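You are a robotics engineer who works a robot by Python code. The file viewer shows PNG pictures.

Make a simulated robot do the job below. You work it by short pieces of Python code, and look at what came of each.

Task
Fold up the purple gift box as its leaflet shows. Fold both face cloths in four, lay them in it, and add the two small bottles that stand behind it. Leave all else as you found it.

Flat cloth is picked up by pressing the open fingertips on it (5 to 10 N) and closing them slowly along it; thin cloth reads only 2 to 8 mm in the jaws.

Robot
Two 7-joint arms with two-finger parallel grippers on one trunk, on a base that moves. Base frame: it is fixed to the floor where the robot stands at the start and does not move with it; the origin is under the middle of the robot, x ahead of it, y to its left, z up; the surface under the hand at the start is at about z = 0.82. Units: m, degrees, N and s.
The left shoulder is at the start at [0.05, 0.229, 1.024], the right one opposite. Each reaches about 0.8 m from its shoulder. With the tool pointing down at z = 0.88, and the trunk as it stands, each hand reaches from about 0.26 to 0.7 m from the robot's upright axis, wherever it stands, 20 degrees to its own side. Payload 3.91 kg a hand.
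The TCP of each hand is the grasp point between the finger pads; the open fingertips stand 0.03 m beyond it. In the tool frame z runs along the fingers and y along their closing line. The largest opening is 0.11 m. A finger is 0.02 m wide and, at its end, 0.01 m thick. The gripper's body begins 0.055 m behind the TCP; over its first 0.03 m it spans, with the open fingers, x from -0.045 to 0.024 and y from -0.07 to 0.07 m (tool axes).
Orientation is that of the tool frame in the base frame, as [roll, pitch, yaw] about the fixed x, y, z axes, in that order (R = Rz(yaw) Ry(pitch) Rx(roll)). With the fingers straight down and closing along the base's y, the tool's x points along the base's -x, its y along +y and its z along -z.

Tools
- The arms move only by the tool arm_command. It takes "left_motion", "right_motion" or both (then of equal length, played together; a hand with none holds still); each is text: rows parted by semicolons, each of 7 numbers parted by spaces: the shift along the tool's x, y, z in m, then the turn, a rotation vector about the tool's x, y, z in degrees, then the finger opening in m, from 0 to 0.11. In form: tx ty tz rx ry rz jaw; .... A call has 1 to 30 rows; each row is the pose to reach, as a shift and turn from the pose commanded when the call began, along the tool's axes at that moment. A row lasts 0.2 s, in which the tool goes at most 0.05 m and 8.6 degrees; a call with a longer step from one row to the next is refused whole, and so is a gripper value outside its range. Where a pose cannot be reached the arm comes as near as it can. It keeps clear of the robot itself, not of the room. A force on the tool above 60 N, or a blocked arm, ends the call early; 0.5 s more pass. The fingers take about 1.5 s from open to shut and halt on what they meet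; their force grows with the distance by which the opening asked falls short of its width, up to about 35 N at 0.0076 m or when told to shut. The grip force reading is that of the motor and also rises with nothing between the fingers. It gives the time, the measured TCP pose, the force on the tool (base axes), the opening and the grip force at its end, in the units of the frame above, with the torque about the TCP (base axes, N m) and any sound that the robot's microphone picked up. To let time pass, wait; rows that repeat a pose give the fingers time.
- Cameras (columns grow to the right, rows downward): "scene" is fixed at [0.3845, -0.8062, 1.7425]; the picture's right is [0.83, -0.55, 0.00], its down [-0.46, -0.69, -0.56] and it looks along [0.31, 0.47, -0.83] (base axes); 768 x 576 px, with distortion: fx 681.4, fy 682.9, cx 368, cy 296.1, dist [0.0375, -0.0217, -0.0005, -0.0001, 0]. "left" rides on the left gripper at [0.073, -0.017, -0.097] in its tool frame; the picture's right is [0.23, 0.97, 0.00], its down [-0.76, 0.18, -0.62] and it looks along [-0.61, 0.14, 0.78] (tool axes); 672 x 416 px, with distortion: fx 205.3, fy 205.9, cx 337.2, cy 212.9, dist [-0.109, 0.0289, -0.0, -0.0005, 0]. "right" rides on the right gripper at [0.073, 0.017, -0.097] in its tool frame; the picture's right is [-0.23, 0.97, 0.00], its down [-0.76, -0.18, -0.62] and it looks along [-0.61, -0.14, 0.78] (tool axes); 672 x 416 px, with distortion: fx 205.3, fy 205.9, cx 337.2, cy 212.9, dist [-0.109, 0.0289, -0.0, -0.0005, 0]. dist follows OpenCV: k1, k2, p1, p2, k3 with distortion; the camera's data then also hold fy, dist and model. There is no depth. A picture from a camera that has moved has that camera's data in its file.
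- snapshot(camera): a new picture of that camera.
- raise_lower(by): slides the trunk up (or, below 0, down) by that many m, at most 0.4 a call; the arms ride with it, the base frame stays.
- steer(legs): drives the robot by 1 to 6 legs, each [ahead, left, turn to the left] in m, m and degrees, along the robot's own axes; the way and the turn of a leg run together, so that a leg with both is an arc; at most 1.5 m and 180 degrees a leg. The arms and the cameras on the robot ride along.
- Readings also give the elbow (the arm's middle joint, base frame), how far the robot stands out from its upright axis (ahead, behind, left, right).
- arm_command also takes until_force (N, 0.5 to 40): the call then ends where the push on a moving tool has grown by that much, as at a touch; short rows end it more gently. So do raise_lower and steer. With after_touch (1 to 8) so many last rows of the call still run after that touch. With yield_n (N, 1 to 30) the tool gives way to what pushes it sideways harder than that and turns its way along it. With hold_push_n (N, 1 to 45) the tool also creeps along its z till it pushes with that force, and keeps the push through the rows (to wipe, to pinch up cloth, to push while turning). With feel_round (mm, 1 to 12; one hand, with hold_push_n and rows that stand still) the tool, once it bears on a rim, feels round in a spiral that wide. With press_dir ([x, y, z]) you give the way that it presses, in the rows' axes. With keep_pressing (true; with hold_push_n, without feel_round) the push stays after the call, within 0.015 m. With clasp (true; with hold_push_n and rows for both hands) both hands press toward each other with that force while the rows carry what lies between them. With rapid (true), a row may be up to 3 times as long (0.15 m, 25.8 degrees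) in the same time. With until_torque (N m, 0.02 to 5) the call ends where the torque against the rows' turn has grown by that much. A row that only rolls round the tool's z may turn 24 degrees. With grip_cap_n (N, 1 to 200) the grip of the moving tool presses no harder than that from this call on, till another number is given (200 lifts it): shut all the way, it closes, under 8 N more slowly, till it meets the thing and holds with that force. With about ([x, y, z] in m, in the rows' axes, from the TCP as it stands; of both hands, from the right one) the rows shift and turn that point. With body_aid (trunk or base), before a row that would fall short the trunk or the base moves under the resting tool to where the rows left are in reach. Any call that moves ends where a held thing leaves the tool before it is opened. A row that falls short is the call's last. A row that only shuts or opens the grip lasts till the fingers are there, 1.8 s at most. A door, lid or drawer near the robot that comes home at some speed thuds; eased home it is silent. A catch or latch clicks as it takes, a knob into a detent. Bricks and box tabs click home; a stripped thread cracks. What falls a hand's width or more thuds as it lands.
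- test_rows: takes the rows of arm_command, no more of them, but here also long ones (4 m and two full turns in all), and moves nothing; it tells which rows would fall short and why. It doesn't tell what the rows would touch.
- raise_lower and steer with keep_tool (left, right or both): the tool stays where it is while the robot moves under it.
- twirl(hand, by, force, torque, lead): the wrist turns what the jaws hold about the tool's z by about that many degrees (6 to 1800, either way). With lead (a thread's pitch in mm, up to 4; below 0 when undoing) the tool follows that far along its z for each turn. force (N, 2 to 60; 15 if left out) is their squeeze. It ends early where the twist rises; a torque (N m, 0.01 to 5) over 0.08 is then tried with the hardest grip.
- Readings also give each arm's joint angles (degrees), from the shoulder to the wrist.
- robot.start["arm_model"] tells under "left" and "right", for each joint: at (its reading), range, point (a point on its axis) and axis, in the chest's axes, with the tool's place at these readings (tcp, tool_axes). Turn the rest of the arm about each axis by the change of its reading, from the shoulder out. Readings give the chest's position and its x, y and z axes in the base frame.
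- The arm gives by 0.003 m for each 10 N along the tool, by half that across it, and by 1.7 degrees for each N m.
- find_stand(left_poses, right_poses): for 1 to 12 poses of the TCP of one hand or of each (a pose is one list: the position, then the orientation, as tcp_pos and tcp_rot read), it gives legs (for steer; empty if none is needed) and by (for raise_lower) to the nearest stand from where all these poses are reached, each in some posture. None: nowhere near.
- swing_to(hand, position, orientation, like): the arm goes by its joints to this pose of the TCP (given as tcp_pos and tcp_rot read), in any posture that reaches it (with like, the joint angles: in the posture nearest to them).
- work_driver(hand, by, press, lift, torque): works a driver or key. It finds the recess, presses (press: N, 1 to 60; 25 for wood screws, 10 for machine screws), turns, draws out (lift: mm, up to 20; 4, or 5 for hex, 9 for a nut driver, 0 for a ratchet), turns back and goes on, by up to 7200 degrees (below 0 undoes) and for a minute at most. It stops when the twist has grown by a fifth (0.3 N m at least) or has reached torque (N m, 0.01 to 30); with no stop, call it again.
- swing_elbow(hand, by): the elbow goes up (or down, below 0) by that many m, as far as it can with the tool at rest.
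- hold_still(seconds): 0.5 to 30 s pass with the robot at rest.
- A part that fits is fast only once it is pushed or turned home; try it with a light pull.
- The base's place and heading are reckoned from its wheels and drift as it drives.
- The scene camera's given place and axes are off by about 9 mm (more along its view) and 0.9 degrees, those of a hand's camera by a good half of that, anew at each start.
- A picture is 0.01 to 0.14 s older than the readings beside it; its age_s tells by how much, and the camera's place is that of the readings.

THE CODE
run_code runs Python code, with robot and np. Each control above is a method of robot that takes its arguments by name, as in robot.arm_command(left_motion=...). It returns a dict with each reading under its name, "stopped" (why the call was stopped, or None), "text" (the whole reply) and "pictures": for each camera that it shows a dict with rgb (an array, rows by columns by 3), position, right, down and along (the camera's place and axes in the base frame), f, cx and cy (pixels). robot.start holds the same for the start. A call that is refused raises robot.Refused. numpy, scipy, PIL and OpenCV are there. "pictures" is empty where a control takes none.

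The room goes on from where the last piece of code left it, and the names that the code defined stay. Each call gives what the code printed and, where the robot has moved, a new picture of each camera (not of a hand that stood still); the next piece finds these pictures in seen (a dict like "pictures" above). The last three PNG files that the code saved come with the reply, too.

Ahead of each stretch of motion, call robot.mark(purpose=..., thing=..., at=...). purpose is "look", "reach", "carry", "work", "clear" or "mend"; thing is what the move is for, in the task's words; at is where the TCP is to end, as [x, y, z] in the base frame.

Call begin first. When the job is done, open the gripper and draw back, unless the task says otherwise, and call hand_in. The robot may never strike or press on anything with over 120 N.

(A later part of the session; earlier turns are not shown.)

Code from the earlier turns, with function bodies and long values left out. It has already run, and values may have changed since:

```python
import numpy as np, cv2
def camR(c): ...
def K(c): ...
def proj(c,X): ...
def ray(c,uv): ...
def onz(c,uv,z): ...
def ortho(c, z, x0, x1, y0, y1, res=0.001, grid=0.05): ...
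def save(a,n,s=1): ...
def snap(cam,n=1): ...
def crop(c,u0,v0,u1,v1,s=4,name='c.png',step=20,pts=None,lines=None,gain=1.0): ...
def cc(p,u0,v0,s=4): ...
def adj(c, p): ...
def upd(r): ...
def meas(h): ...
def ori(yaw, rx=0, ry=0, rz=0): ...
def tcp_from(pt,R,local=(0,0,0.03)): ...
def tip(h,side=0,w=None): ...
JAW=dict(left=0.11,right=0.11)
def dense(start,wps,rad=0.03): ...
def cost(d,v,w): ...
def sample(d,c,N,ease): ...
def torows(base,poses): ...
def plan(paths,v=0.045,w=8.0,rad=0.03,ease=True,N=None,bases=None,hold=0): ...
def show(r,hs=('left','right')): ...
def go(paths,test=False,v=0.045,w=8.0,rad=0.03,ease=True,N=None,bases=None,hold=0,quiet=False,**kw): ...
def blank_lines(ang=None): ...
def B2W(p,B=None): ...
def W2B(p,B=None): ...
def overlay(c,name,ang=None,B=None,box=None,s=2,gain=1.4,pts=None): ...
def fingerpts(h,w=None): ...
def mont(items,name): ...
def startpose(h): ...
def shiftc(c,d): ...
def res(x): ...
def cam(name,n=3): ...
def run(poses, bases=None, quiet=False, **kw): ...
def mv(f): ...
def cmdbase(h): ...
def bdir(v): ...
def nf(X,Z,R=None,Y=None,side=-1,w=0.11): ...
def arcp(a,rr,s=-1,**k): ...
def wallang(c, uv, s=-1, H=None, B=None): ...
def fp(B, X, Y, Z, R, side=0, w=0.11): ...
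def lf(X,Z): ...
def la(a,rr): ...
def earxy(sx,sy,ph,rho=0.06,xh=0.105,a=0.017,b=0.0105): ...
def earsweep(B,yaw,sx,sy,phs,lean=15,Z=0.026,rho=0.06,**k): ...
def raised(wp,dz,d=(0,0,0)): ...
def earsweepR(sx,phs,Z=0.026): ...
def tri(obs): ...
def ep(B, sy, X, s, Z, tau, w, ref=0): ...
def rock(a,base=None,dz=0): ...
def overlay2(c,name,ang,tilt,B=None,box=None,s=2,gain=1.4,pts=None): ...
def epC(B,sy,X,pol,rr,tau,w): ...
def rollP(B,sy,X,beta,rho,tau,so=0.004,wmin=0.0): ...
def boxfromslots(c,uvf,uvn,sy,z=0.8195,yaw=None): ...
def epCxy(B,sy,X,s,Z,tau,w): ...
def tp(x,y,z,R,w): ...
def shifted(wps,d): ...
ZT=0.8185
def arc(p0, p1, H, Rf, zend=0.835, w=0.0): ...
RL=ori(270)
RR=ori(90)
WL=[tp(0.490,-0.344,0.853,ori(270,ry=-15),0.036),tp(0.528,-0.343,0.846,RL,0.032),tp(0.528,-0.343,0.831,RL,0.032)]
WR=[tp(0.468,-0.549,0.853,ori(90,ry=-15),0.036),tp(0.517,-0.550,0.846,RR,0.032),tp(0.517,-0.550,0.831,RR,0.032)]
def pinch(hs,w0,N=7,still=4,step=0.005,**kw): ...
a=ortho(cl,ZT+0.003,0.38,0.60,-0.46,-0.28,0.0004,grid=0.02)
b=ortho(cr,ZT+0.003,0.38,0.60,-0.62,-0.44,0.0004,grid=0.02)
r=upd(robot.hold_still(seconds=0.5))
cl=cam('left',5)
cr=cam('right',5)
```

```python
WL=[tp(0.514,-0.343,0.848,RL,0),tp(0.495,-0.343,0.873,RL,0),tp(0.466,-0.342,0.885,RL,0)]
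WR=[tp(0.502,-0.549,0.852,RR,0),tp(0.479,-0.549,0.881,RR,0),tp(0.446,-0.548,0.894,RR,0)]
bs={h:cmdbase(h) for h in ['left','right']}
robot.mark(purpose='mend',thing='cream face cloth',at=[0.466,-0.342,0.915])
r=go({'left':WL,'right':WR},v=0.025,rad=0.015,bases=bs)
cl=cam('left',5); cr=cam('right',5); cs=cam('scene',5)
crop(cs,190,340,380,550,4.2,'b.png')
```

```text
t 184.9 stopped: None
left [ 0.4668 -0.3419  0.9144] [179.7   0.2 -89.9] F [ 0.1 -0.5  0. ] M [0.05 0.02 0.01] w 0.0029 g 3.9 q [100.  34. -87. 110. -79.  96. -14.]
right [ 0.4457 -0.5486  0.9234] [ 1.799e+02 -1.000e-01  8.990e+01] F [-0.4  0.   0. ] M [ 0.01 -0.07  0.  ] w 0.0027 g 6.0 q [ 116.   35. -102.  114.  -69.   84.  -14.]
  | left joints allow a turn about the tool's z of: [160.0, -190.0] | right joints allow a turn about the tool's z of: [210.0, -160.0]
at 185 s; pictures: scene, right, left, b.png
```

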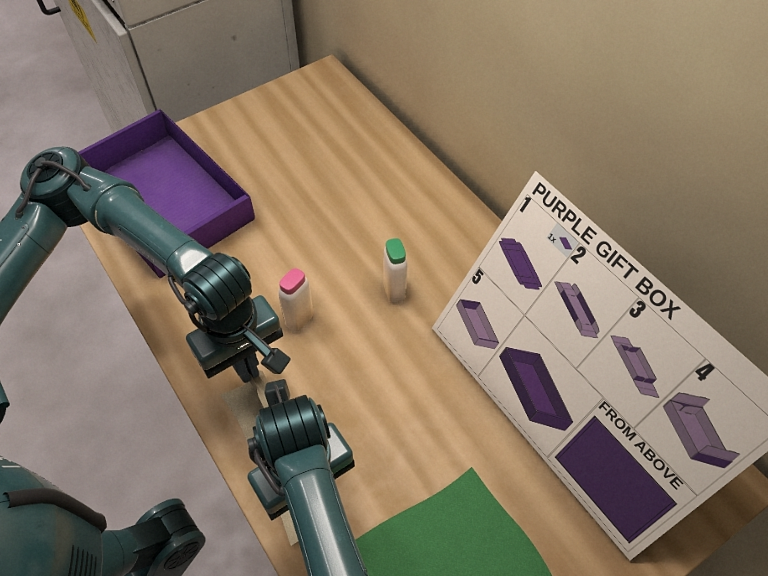

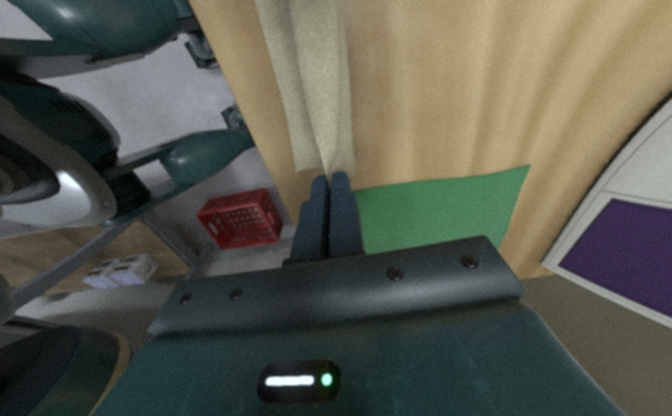

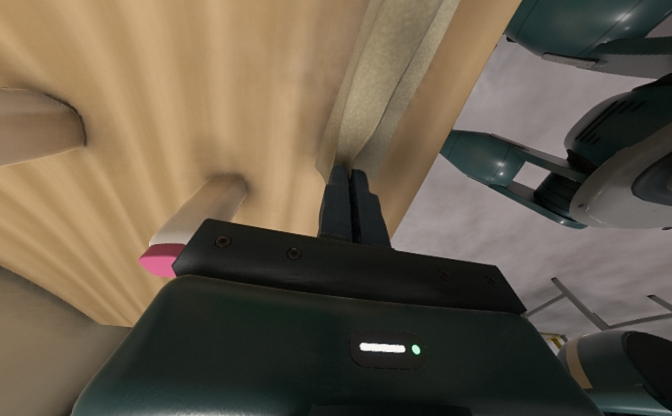

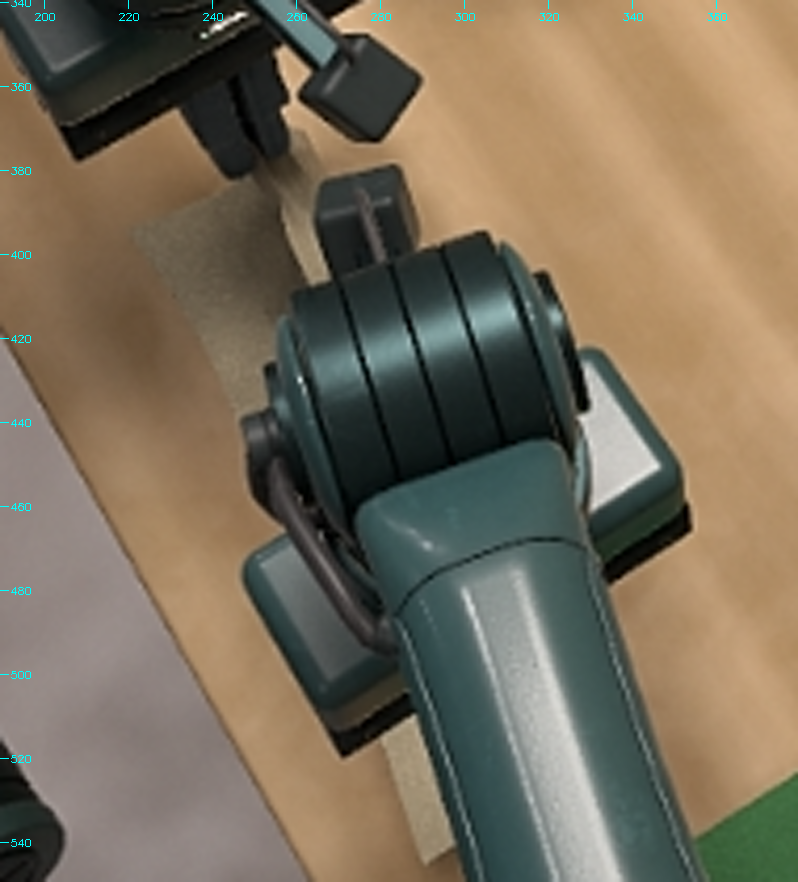

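```python
cl=cam('left',8); cr=cam('right',8)
crop(cl,300,0,480,200,5,'a.png',gain=1.7)
crop(cr,230,0,380,200,5,'b.png',gain=1.4)
a=ortho(cl,ZT+0.002,0.38,0.54,-0.50,-0.28,0.0004,grid=0.02); b=ortho(cr,ZT+0.002,0.38,0.54,-0.62,-0.40,0.0004,grid=0.02)
save(np.hstack([a,b]),'c.png')
```

```text
at 185 s; pictures: a.png, b.png, c.png
```

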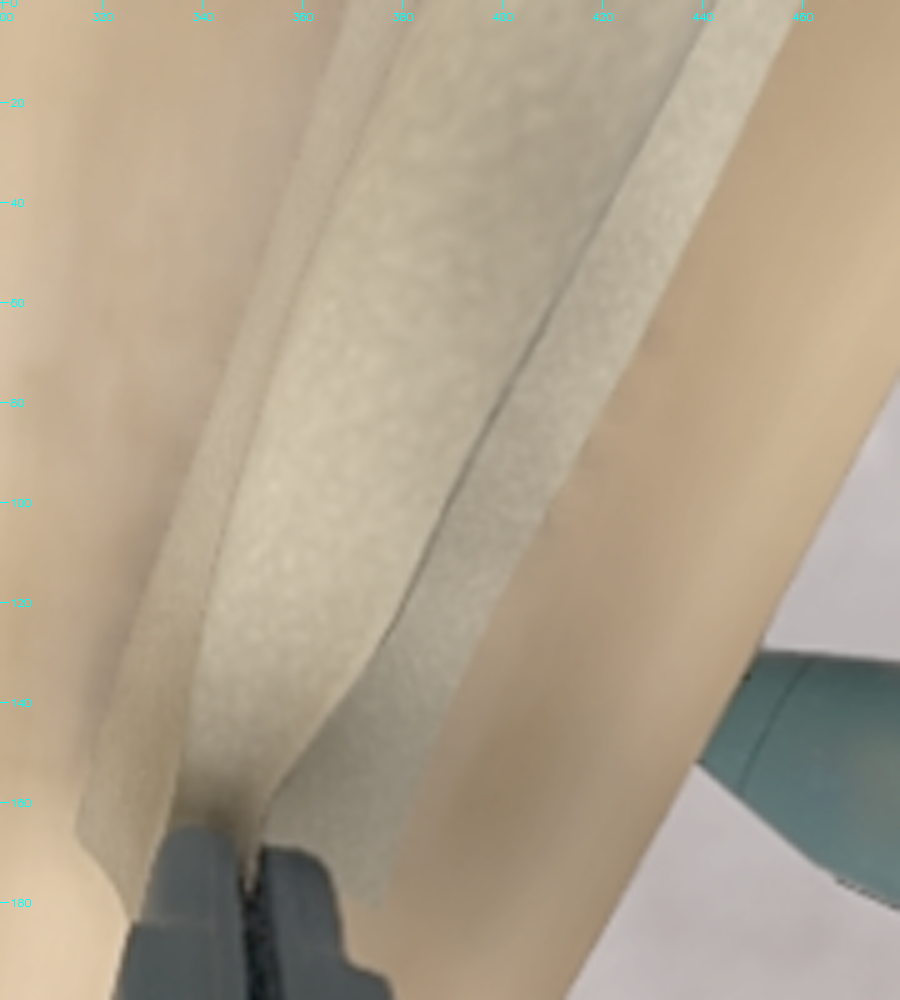

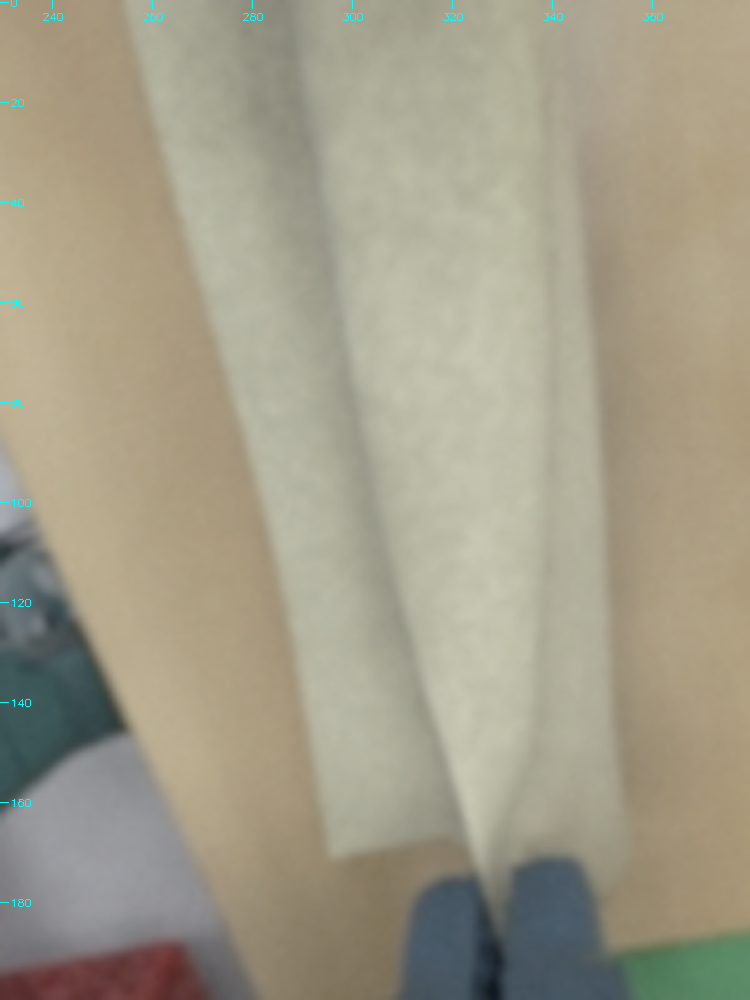

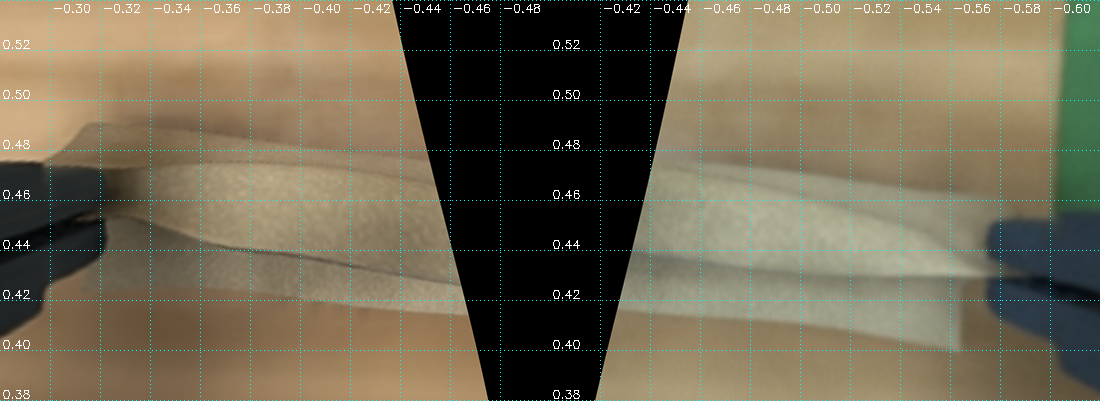

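```python
cs=cam('scene',20)
crop(cs,210,360,290,440,11,'a.png',gain=1.7)
```

```text
at 185 s; pictures: a.png
```

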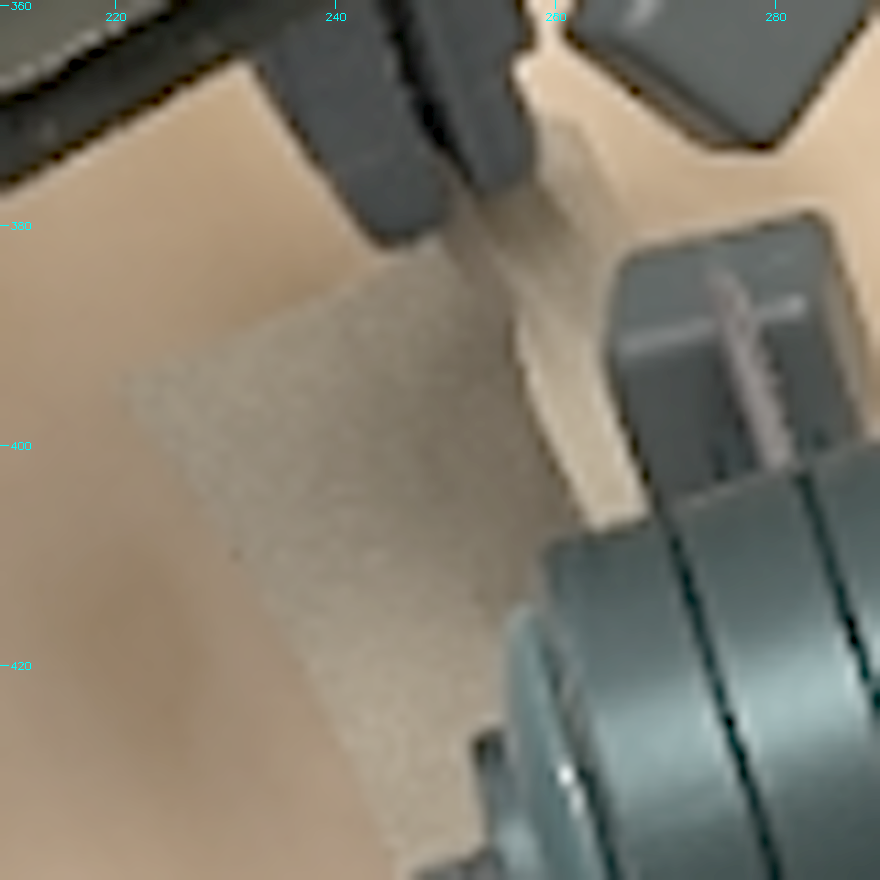

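```python
WL=[tp(0.490,-0.342,0.880,RL,0),tp(0.508,-0.343,0.862,RL,0)]
WR=[tp(0.470,-0.548,0.888,RR,0),tp(0.490,-0.549,0.867,RR,0)]
r=go({'left':WL,'right':WR},v=0.02,rad=0.015)
cl=cam('left',6); cr=cam('right',6); cs=cam('scene',8)
crop(cs,200,350,360,550,4.5,'b.png',gain=1.2)
a=ortho(cl,ZT+0.002,0.38,0.56,-0.50,-0.28,0.0004,grid=0.02); b=ortho(cr,ZT+0.002,0.38,0.56,-0.62,-0.40,0.0004,grid=0.02)
save(np.hstack([a,b]),'c.png')
```

```text
t 186.4 stopped: None
left [ 0.5076 -0.3438  0.8909] [180.   0. -90.] F [-0.2 -0.1  0. ] M [ 0.03 -0.02  0.01] w 0.0029 g 3.9 q [ 97.  32. -89. 102. -83.  94. -20.]
right [ 0.4897 -0.5495  0.8965] [-1.799e+02 -1.000e-01  9.000e+01] F [-0.5  0.   0. ] M [-0.03 -0.08  0.  ] w 0.0027 g 6.4 q [ 112.   32. -106.  106.  -73.   82.  -20.]
  | left joints allow a turn about the tool's z of: [150.0, -190.0] | right joints allow a turn about the tool's z of: [210.0, -150.0]
at 186 s; pictures: scene, right, left, b.png, c.png
```

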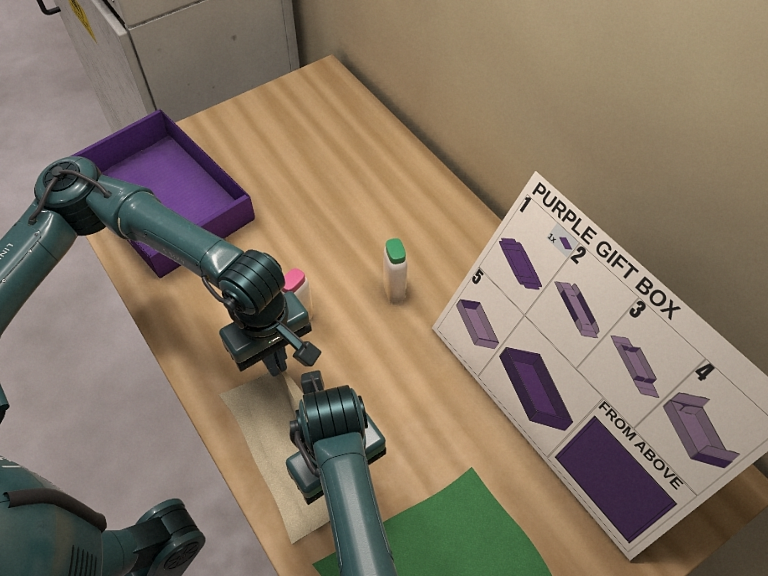

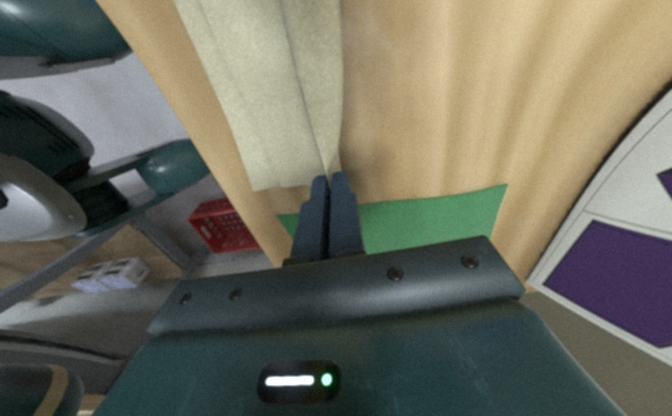

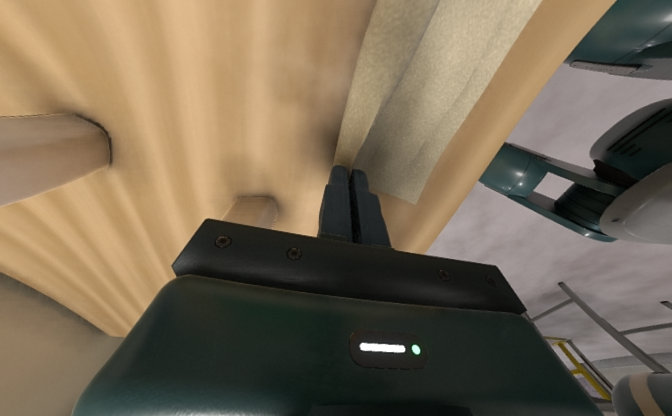

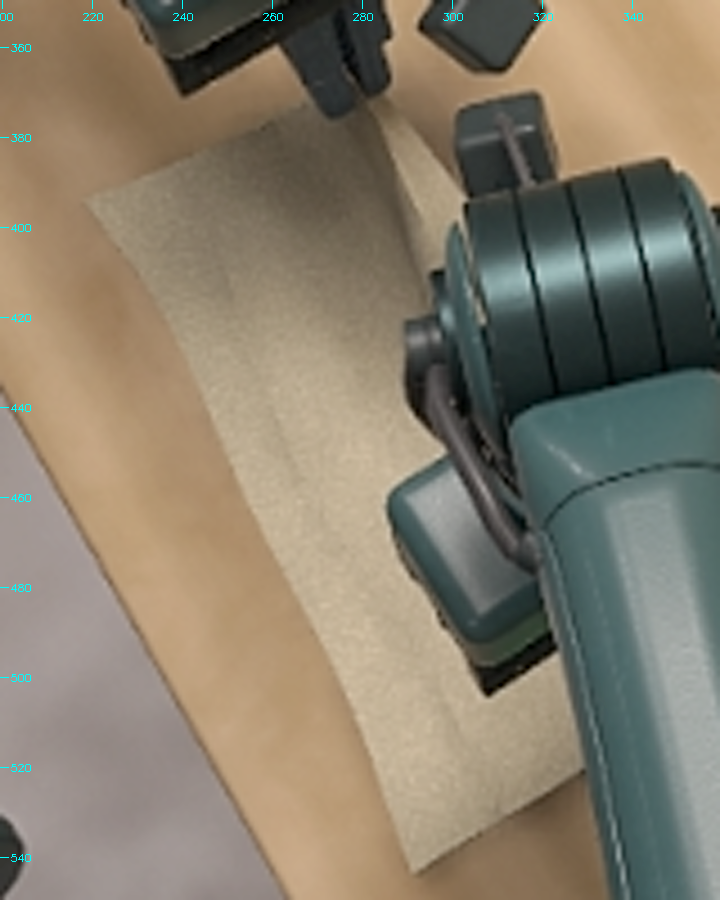

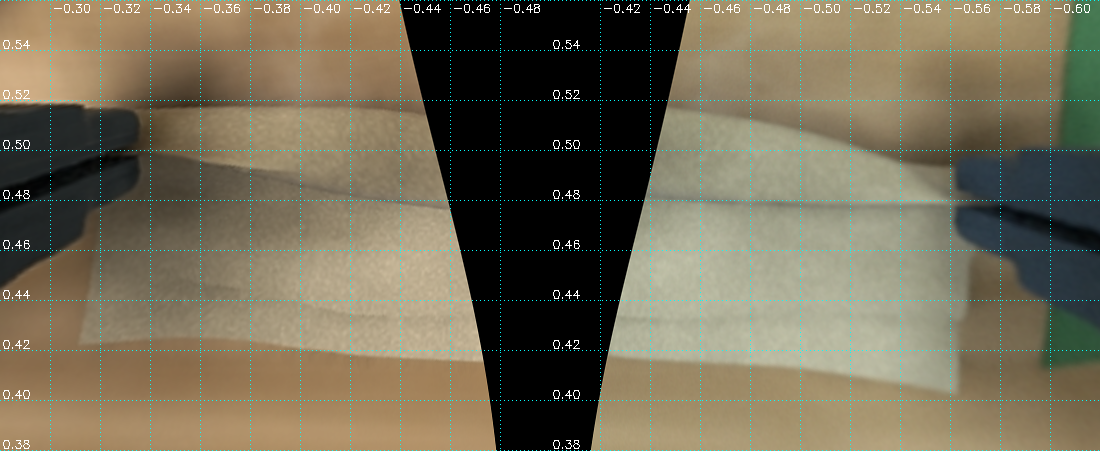

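```python
WL=[tp(0.524,-0.343,0.845,RL,0),tp(0.534,-0.343,0.8245,RL,0),tp(0.512,-0.342,0.8240,RL,0)]
WR=[tp(0.509,-0.549,0.847,RR,0),tp(0.521,-0.549,0.8235,RR,0),tp(0.497,-0.547,0.8230,RR,0)]
robot.mark(purpose='work',thing='cream face cloth',at=[0.512,-0.342,0.854])
r=go({'left':WL,'right':WR},v=0.009,rad=0.002)
def look2(x0=0.38,x1=0.60,yl=(-0.48,-0.28),yr=(-0.62,-0.42),z=None,name='c.png',n=6):
    global cl,cr
    cl=cam('left',n); cr=cam('right',n); z=ZT+0.002 if z is None else z
    a=ortho(cl,z,x0,x1,yl[0],yl[1],0.0004,grid=0.02); b=ortho(cr,z,x0,x1,yr[0],yr[1],0.0004,grid=0.02)
    save(np.hstack([a,b]),name)
look2(); cs=cam('scene',8); crop(cs,200,340,380,550,4.3,'b.png',gain=1.2)
```

```text
t 188.7 stopped: None
left [ 0.5122 -0.342   0.8545] [180.   0. -90.] F [-0.2 -0.2 -0.1] M [ 0.04 -0.03  0.01] w 0.0029 g 3.3 q [ 94.  32. -91. 102. -87.  90. -20.]
right [ 0.4971 -0.5471  0.8526] [-1.8e+02 -1.0e-01  9.0e+01] F [-0.2  0.1  0.2] M [-0.01 -0.02  0.  ] w 0.0027 g 6.4 q [ 107.   31. -108.  105.  -78.   78.  -20.]
  | left joints allow a turn about the tool's z of: [150.0, -190.0] | right joints allow a turn about the tool's z of: [210.0, -150.0]
at 189 s; pictures: scene, right, left, c.png, b.png
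```

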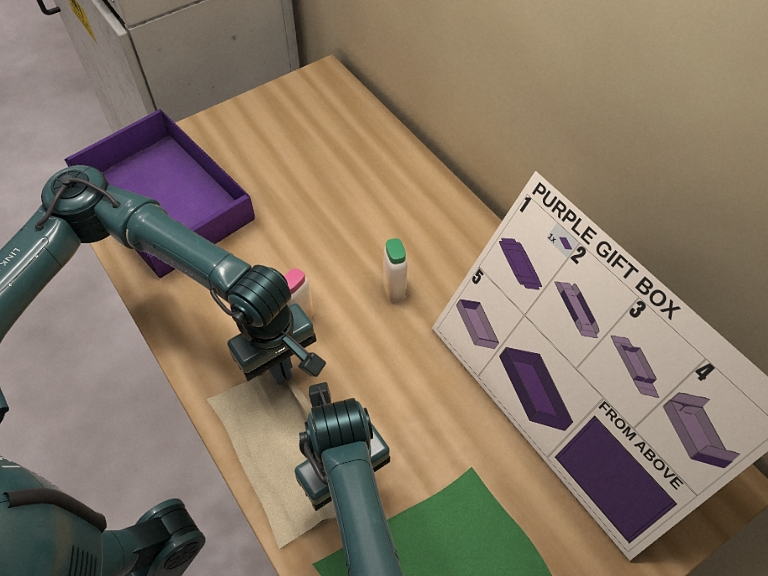

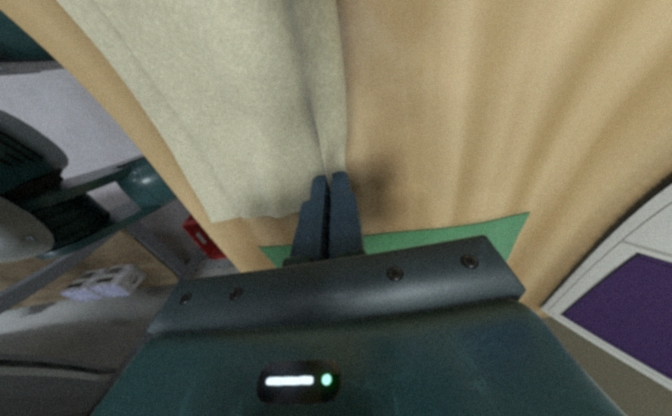

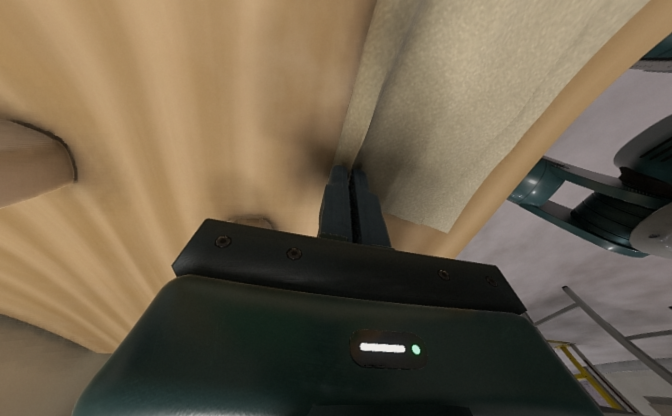

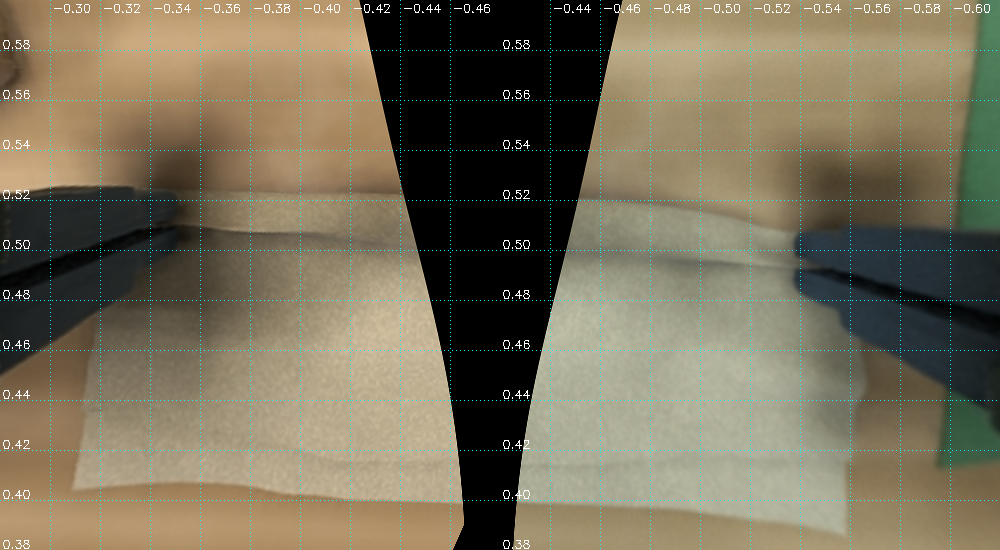

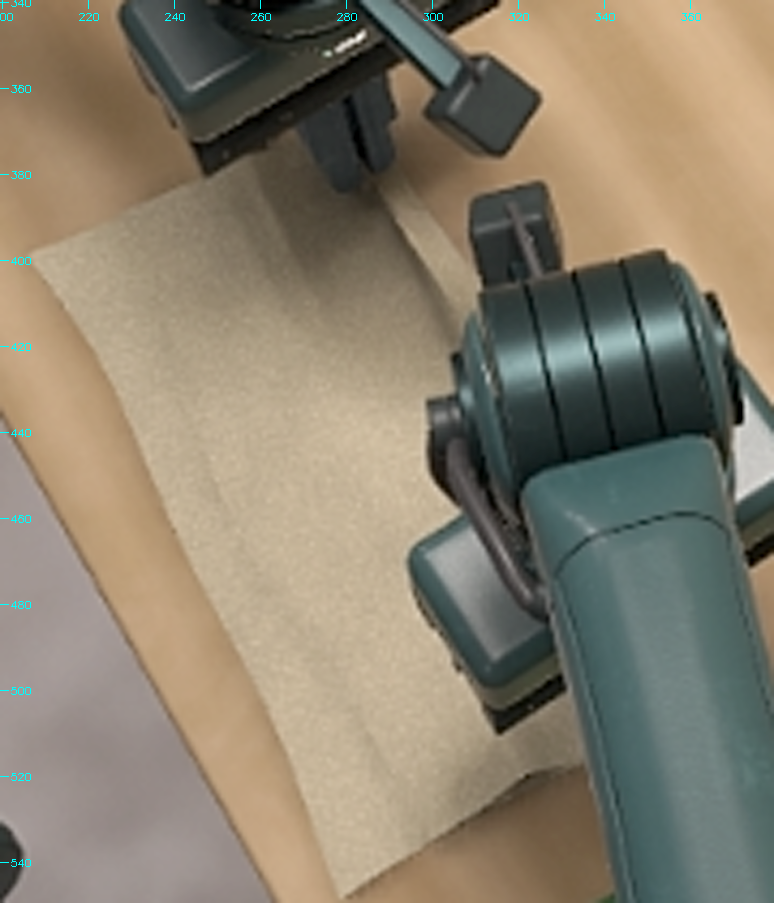

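```python
P={}
for h in ['left','right']:
    p,R=meas(h); p=p-np.array([0,0,0.002])
    P[h]=[(p,R,0.0)]*4+[(p-np.array([(w-0.003)/2,0,0]),R,w) for w in [0.012,0.017,0.022,0.028,0.028]]
r=run(P,hold_push_n=5)
look2(); cs=cam('scene',8); crop(cs,190,340,380,560,4.1,'b.png',gain=1.2)
```

```text
t 190.9 stopped: None
left [ 0.4994 -0.3411  0.8513] [-1.798e+02  1.000e-01 -9.000e+01] F [ 0.  -0.1  0.1] M [ 0.02 -0.01  0.01] w 0.0285 g 0.0 q [ 93.  33. -91. 105. -87.  90. -18.]
right [ 0.4845 -0.5468  0.8503] [179.9   0.2  90.1] F [-0.4 -0.1  0.8] M [-0.01 -0.06 -0.01] w 0.0283 g 0.0 q [ 108.   32. -108.  108.  -78.   78.  -18.]
  | left joints allow a turn about the tool's z of: [150.0, -190.0] | right joints allow a turn about the tool's z of: [210.0, -150.0]
at 191 s; pictures: scene, right, left, c.png, b.png
```

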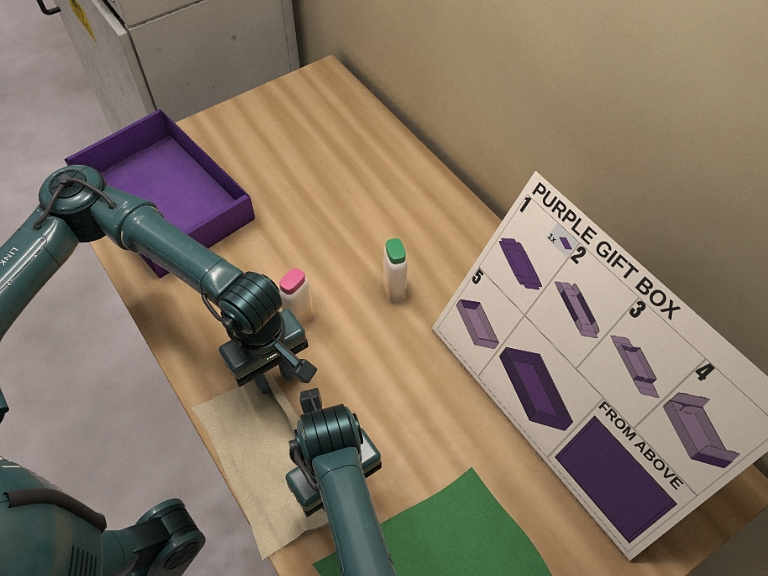

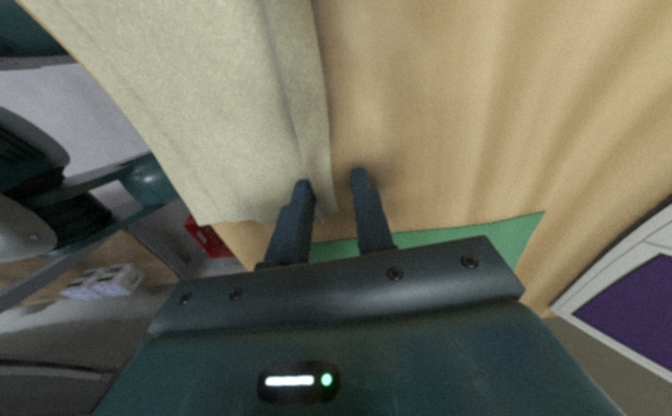

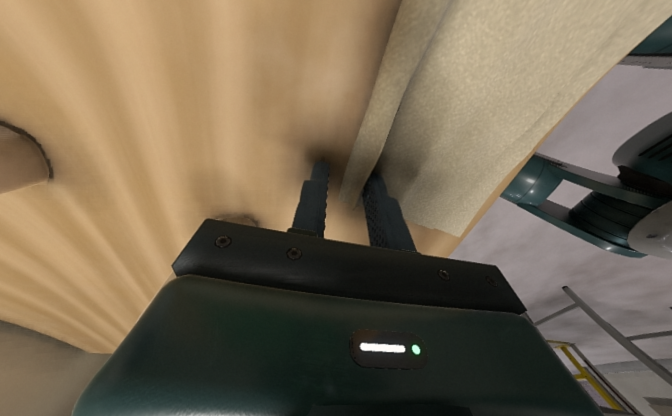

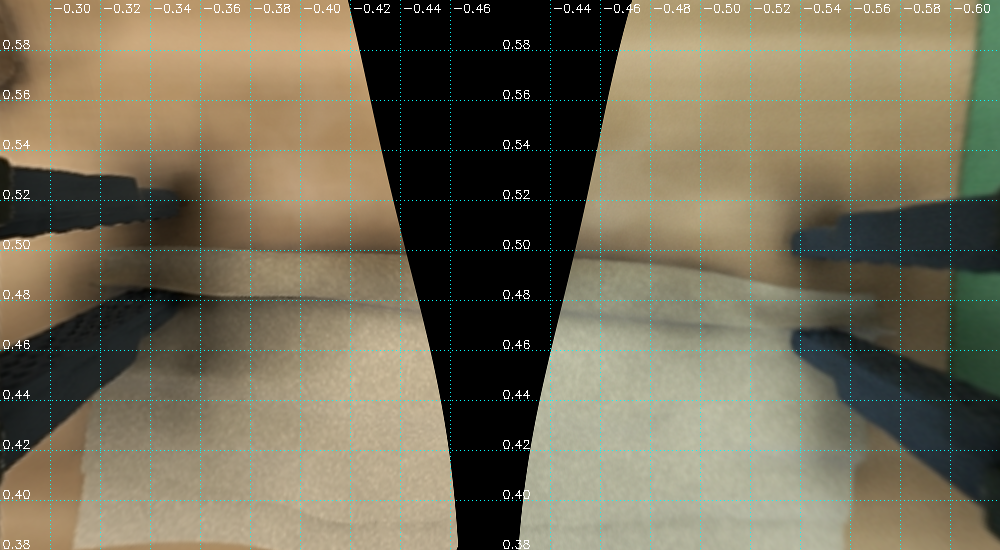

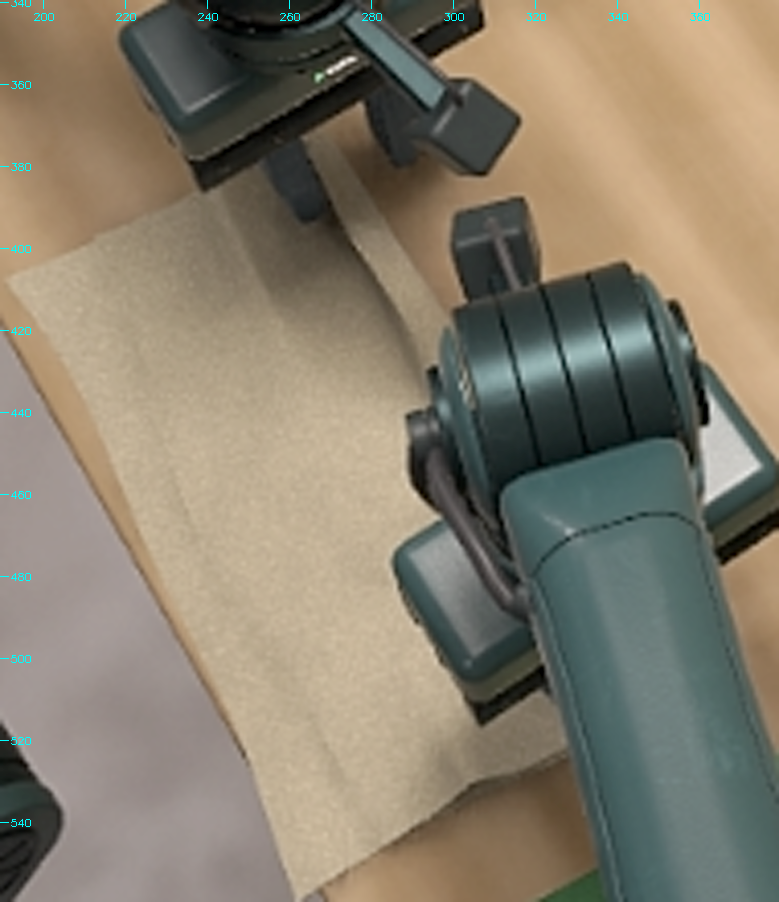

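```python
robot.mark(purpose='mend',thing='cream face cloth',at=[0.488,-0.341,0.849])
cfg={'left':(0.4885,-0.341,0.8207,RL),'right':(0.4715,-0.547,0.8195,RR)}
P={}
for h,(x,y,zc,R) in cfg.items():
    p=meas(h)[0]
    P[h]=[tp(p[0],y,zc+0.010,R,0.028),tp(x,y,zc+0.013,R,0.012),tp(x,y,zc+0.011,R,0.012),tp(x,y,zc+0.004,R,0.012),tp(x,y,zc-0.0022,R,0.012)]
r=run(P); PB={h:P[h][-1] for h in P}
look2(x0=0.35,x1=0.55)
```

```text
t 192.4 stopped: None
left [ 0.4886 -0.3414  0.8501] [-180.    -0.3  -90. ] F [0.4 0.  2.7] M [0.08 0.04 0.  ] w 0.0123 g 0.0 q [ 93.  34. -91. 107. -87.  90. -17.]
right [ 0.4718 -0.5469  0.8498] [179.9   0.2  90.1] F [-0.7 -1.   7. ] M [-0.11  0.04  0.01] w 0.0123 g 0.4 q [ 108.   33. -108.  111.  -79.   78.  -15.]
  | left joints allow a turn about the tool's z of: [150.0, -190.0] | right joints allow a turn about the tool's z of: [200.0, -150.0]
at 192 s; pictures: scene, right, left, c.png
```

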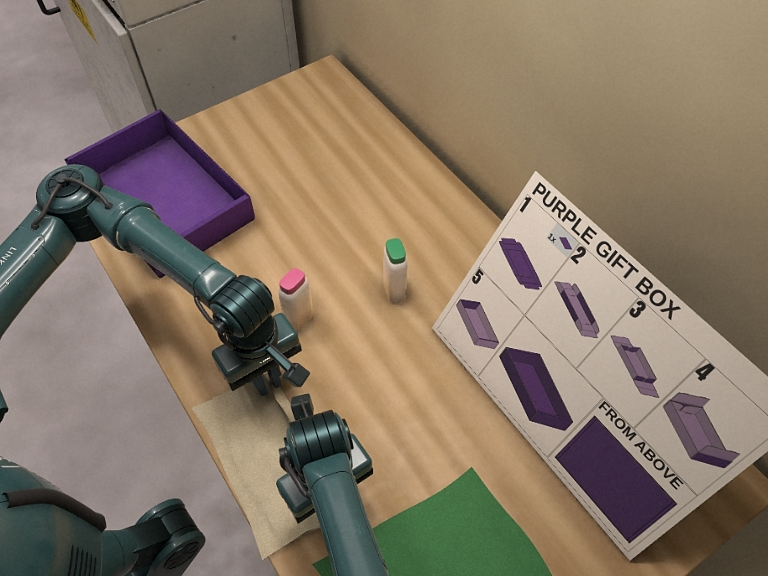

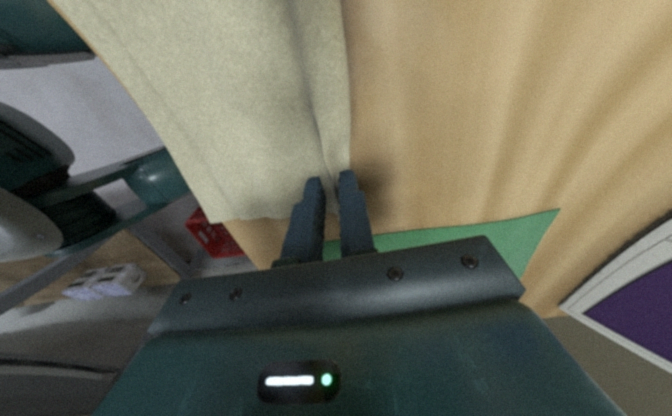

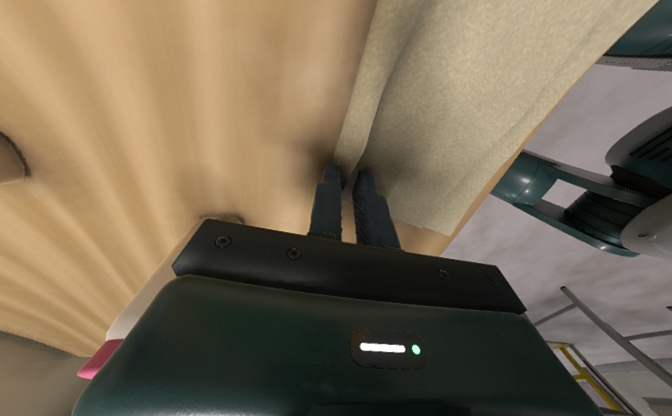

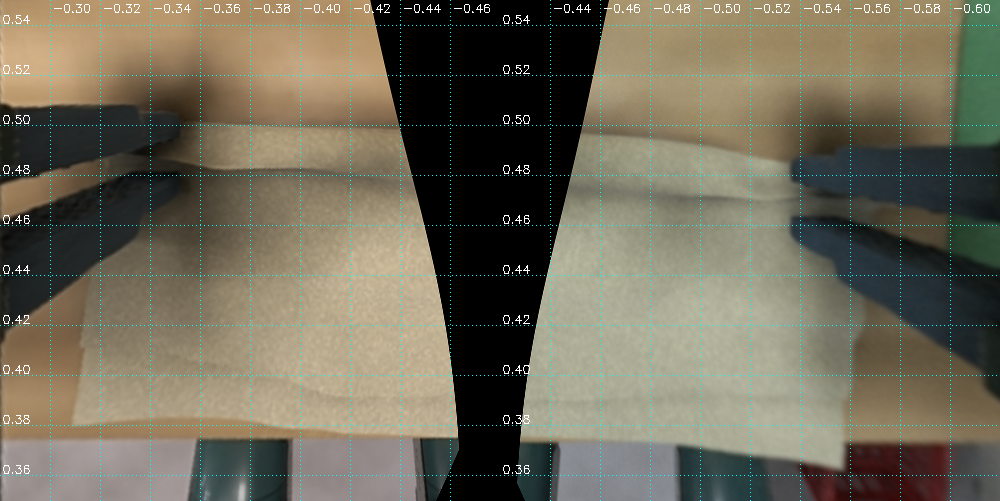

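```python
P={}
for h,dz in [('left',-0.0016),('right',0.0)]:
    p,R,_=PB[h]; p=p+np.array([0,0,dz])
    P[h]=[(p,R,0.012)]+[(p-np.array([(w-0.012)/2,0,0]),R,w) for w in [0.017,0.022,0.027,0.032,0.037]]
r=run(P,bases={h:PB[h][:2] for h in PB}); PB={h:P[h][-1] for h in P}
look2(x0=0.35,x1=0.55); cs=cam('scene',8); crop(cs,180,350,360,570,4.1,'b.png',gain=1.2)
```

```text
t 194.1 stopped: None
left [ 0.4763 -0.3415  0.8501] [ 1.8e+02 -1.0e-01 -9.0e+01] F [ 1.1 -0.1  6.7] M [ 0.08  0.1  -0.01] w 0.0372 g 0.1 q [ 93.  35. -90. 110. -87.  90. -15.]
right [ 0.46   -0.5463  0.85  ] [180.    0.   89.8] F [ 1.  -0.1  6.7] M [-0.05  0.08  0.  ] w 0.0372 g 0.1 q [ 108.   33. -108.  113.  -79.   77.  -13.]
  | left joints allow a turn about the tool's z of: [150.0, -190.0] | right joints allow a turn about the tool's z of: [200.0, -160.0]
at 194 s; pictures: scene, right, left, c.png, b.png
```

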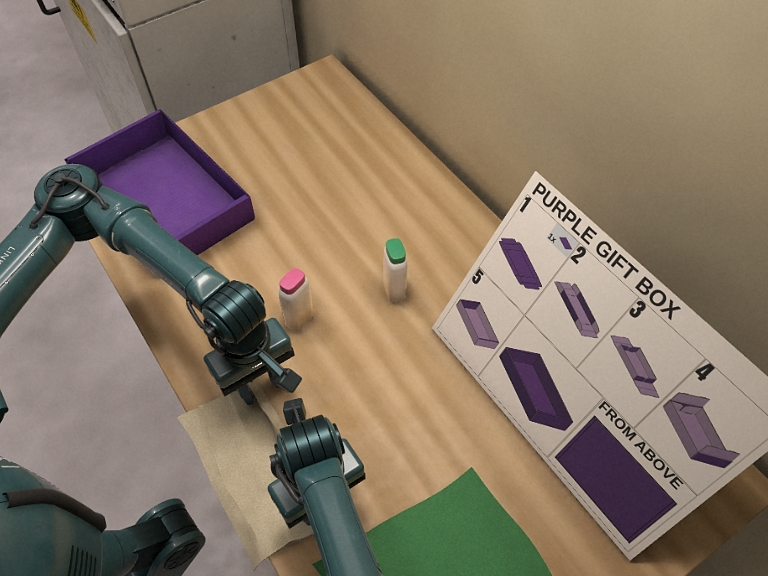

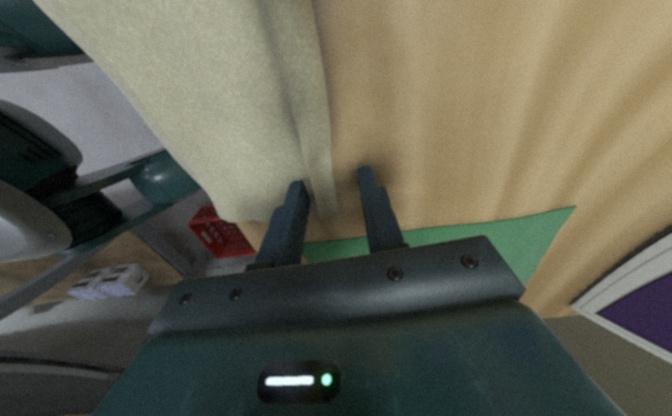

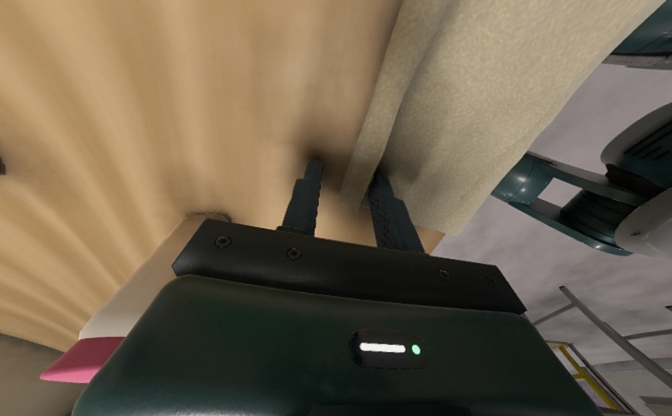

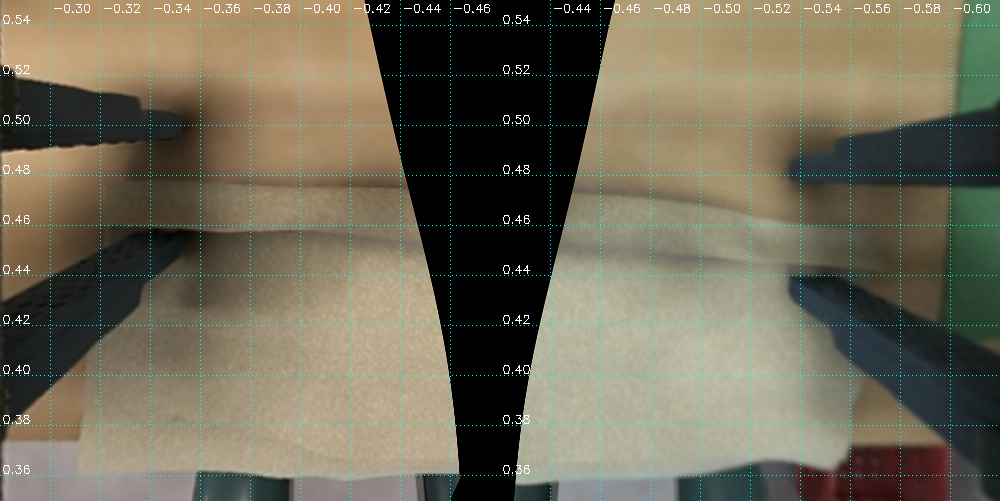

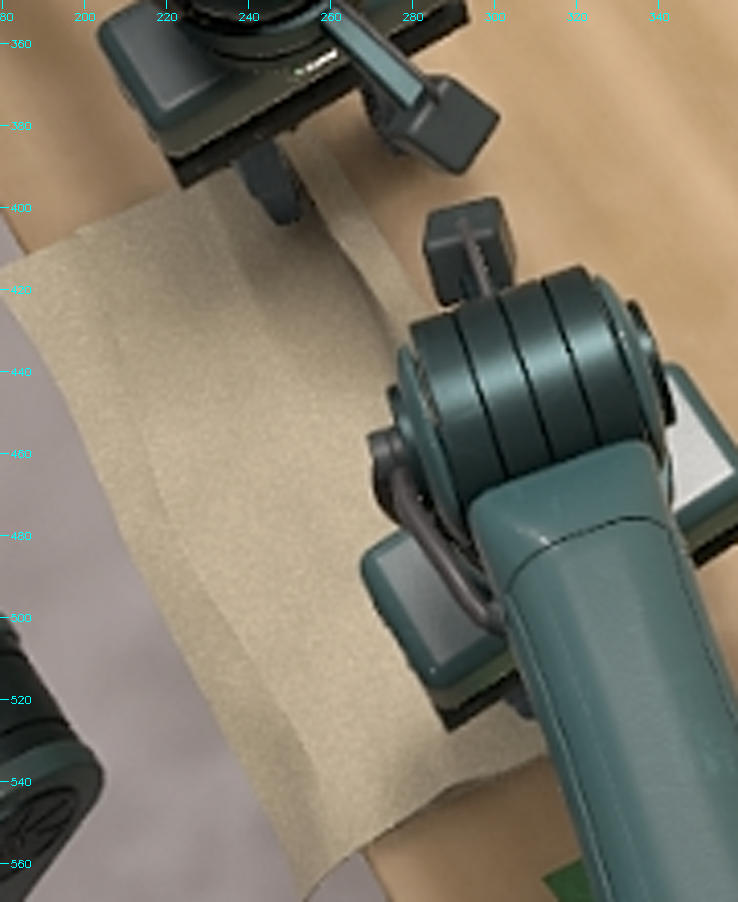

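```python
robot.mark(purpose='mend',thing='cream face cloth',at=[0.538,-0.347,0.85])
W={}
for h,dx in [('left',0.060),('right',0.074)]:
    p,R,w=PB[h]; W[h]=[(p+np.array([dx,-0.005,0.0004]),R,w)]
r=go(W,bases={h:PB[h][:2] for h in PB},v=0.014); PB={h:W[h][-1] for h in W}
look2(x0=0.36,x1=0.60); cs=cam('scene',8); crop(cs,190,330,400,560,3.9,'b.png',gain=1.2)
```

```text
t 195.9 stopped: None
left [ 0.5353 -0.3469  0.8498] [ 1.797e+02 -1.000e-01 -9.000e+01] F [-1.4 -0.1  5.7] M [0.11 0.14 0.01] w 0.0374 g 0.6 q [ 92.  29. -90.  95. -88.  91. -24.]
right [ 0.5328 -0.552   0.8494] [-1.798e+02  1.000e-01  8.980e+01] F [-1.3 -0.2  4.1] M [-0.04  0.06  0.  ] w 0.0374 g 0.5 q [ 106.   29. -108.   96.  -77.   79.  -26.]
  | left joints allow a turn about the tool's z of: [140.0, -200.0] | right joints allow a turn about the tool's z of: [210.0, -140.0]
at 196 s; pictures: scene, right, left, c.png, b.png
```

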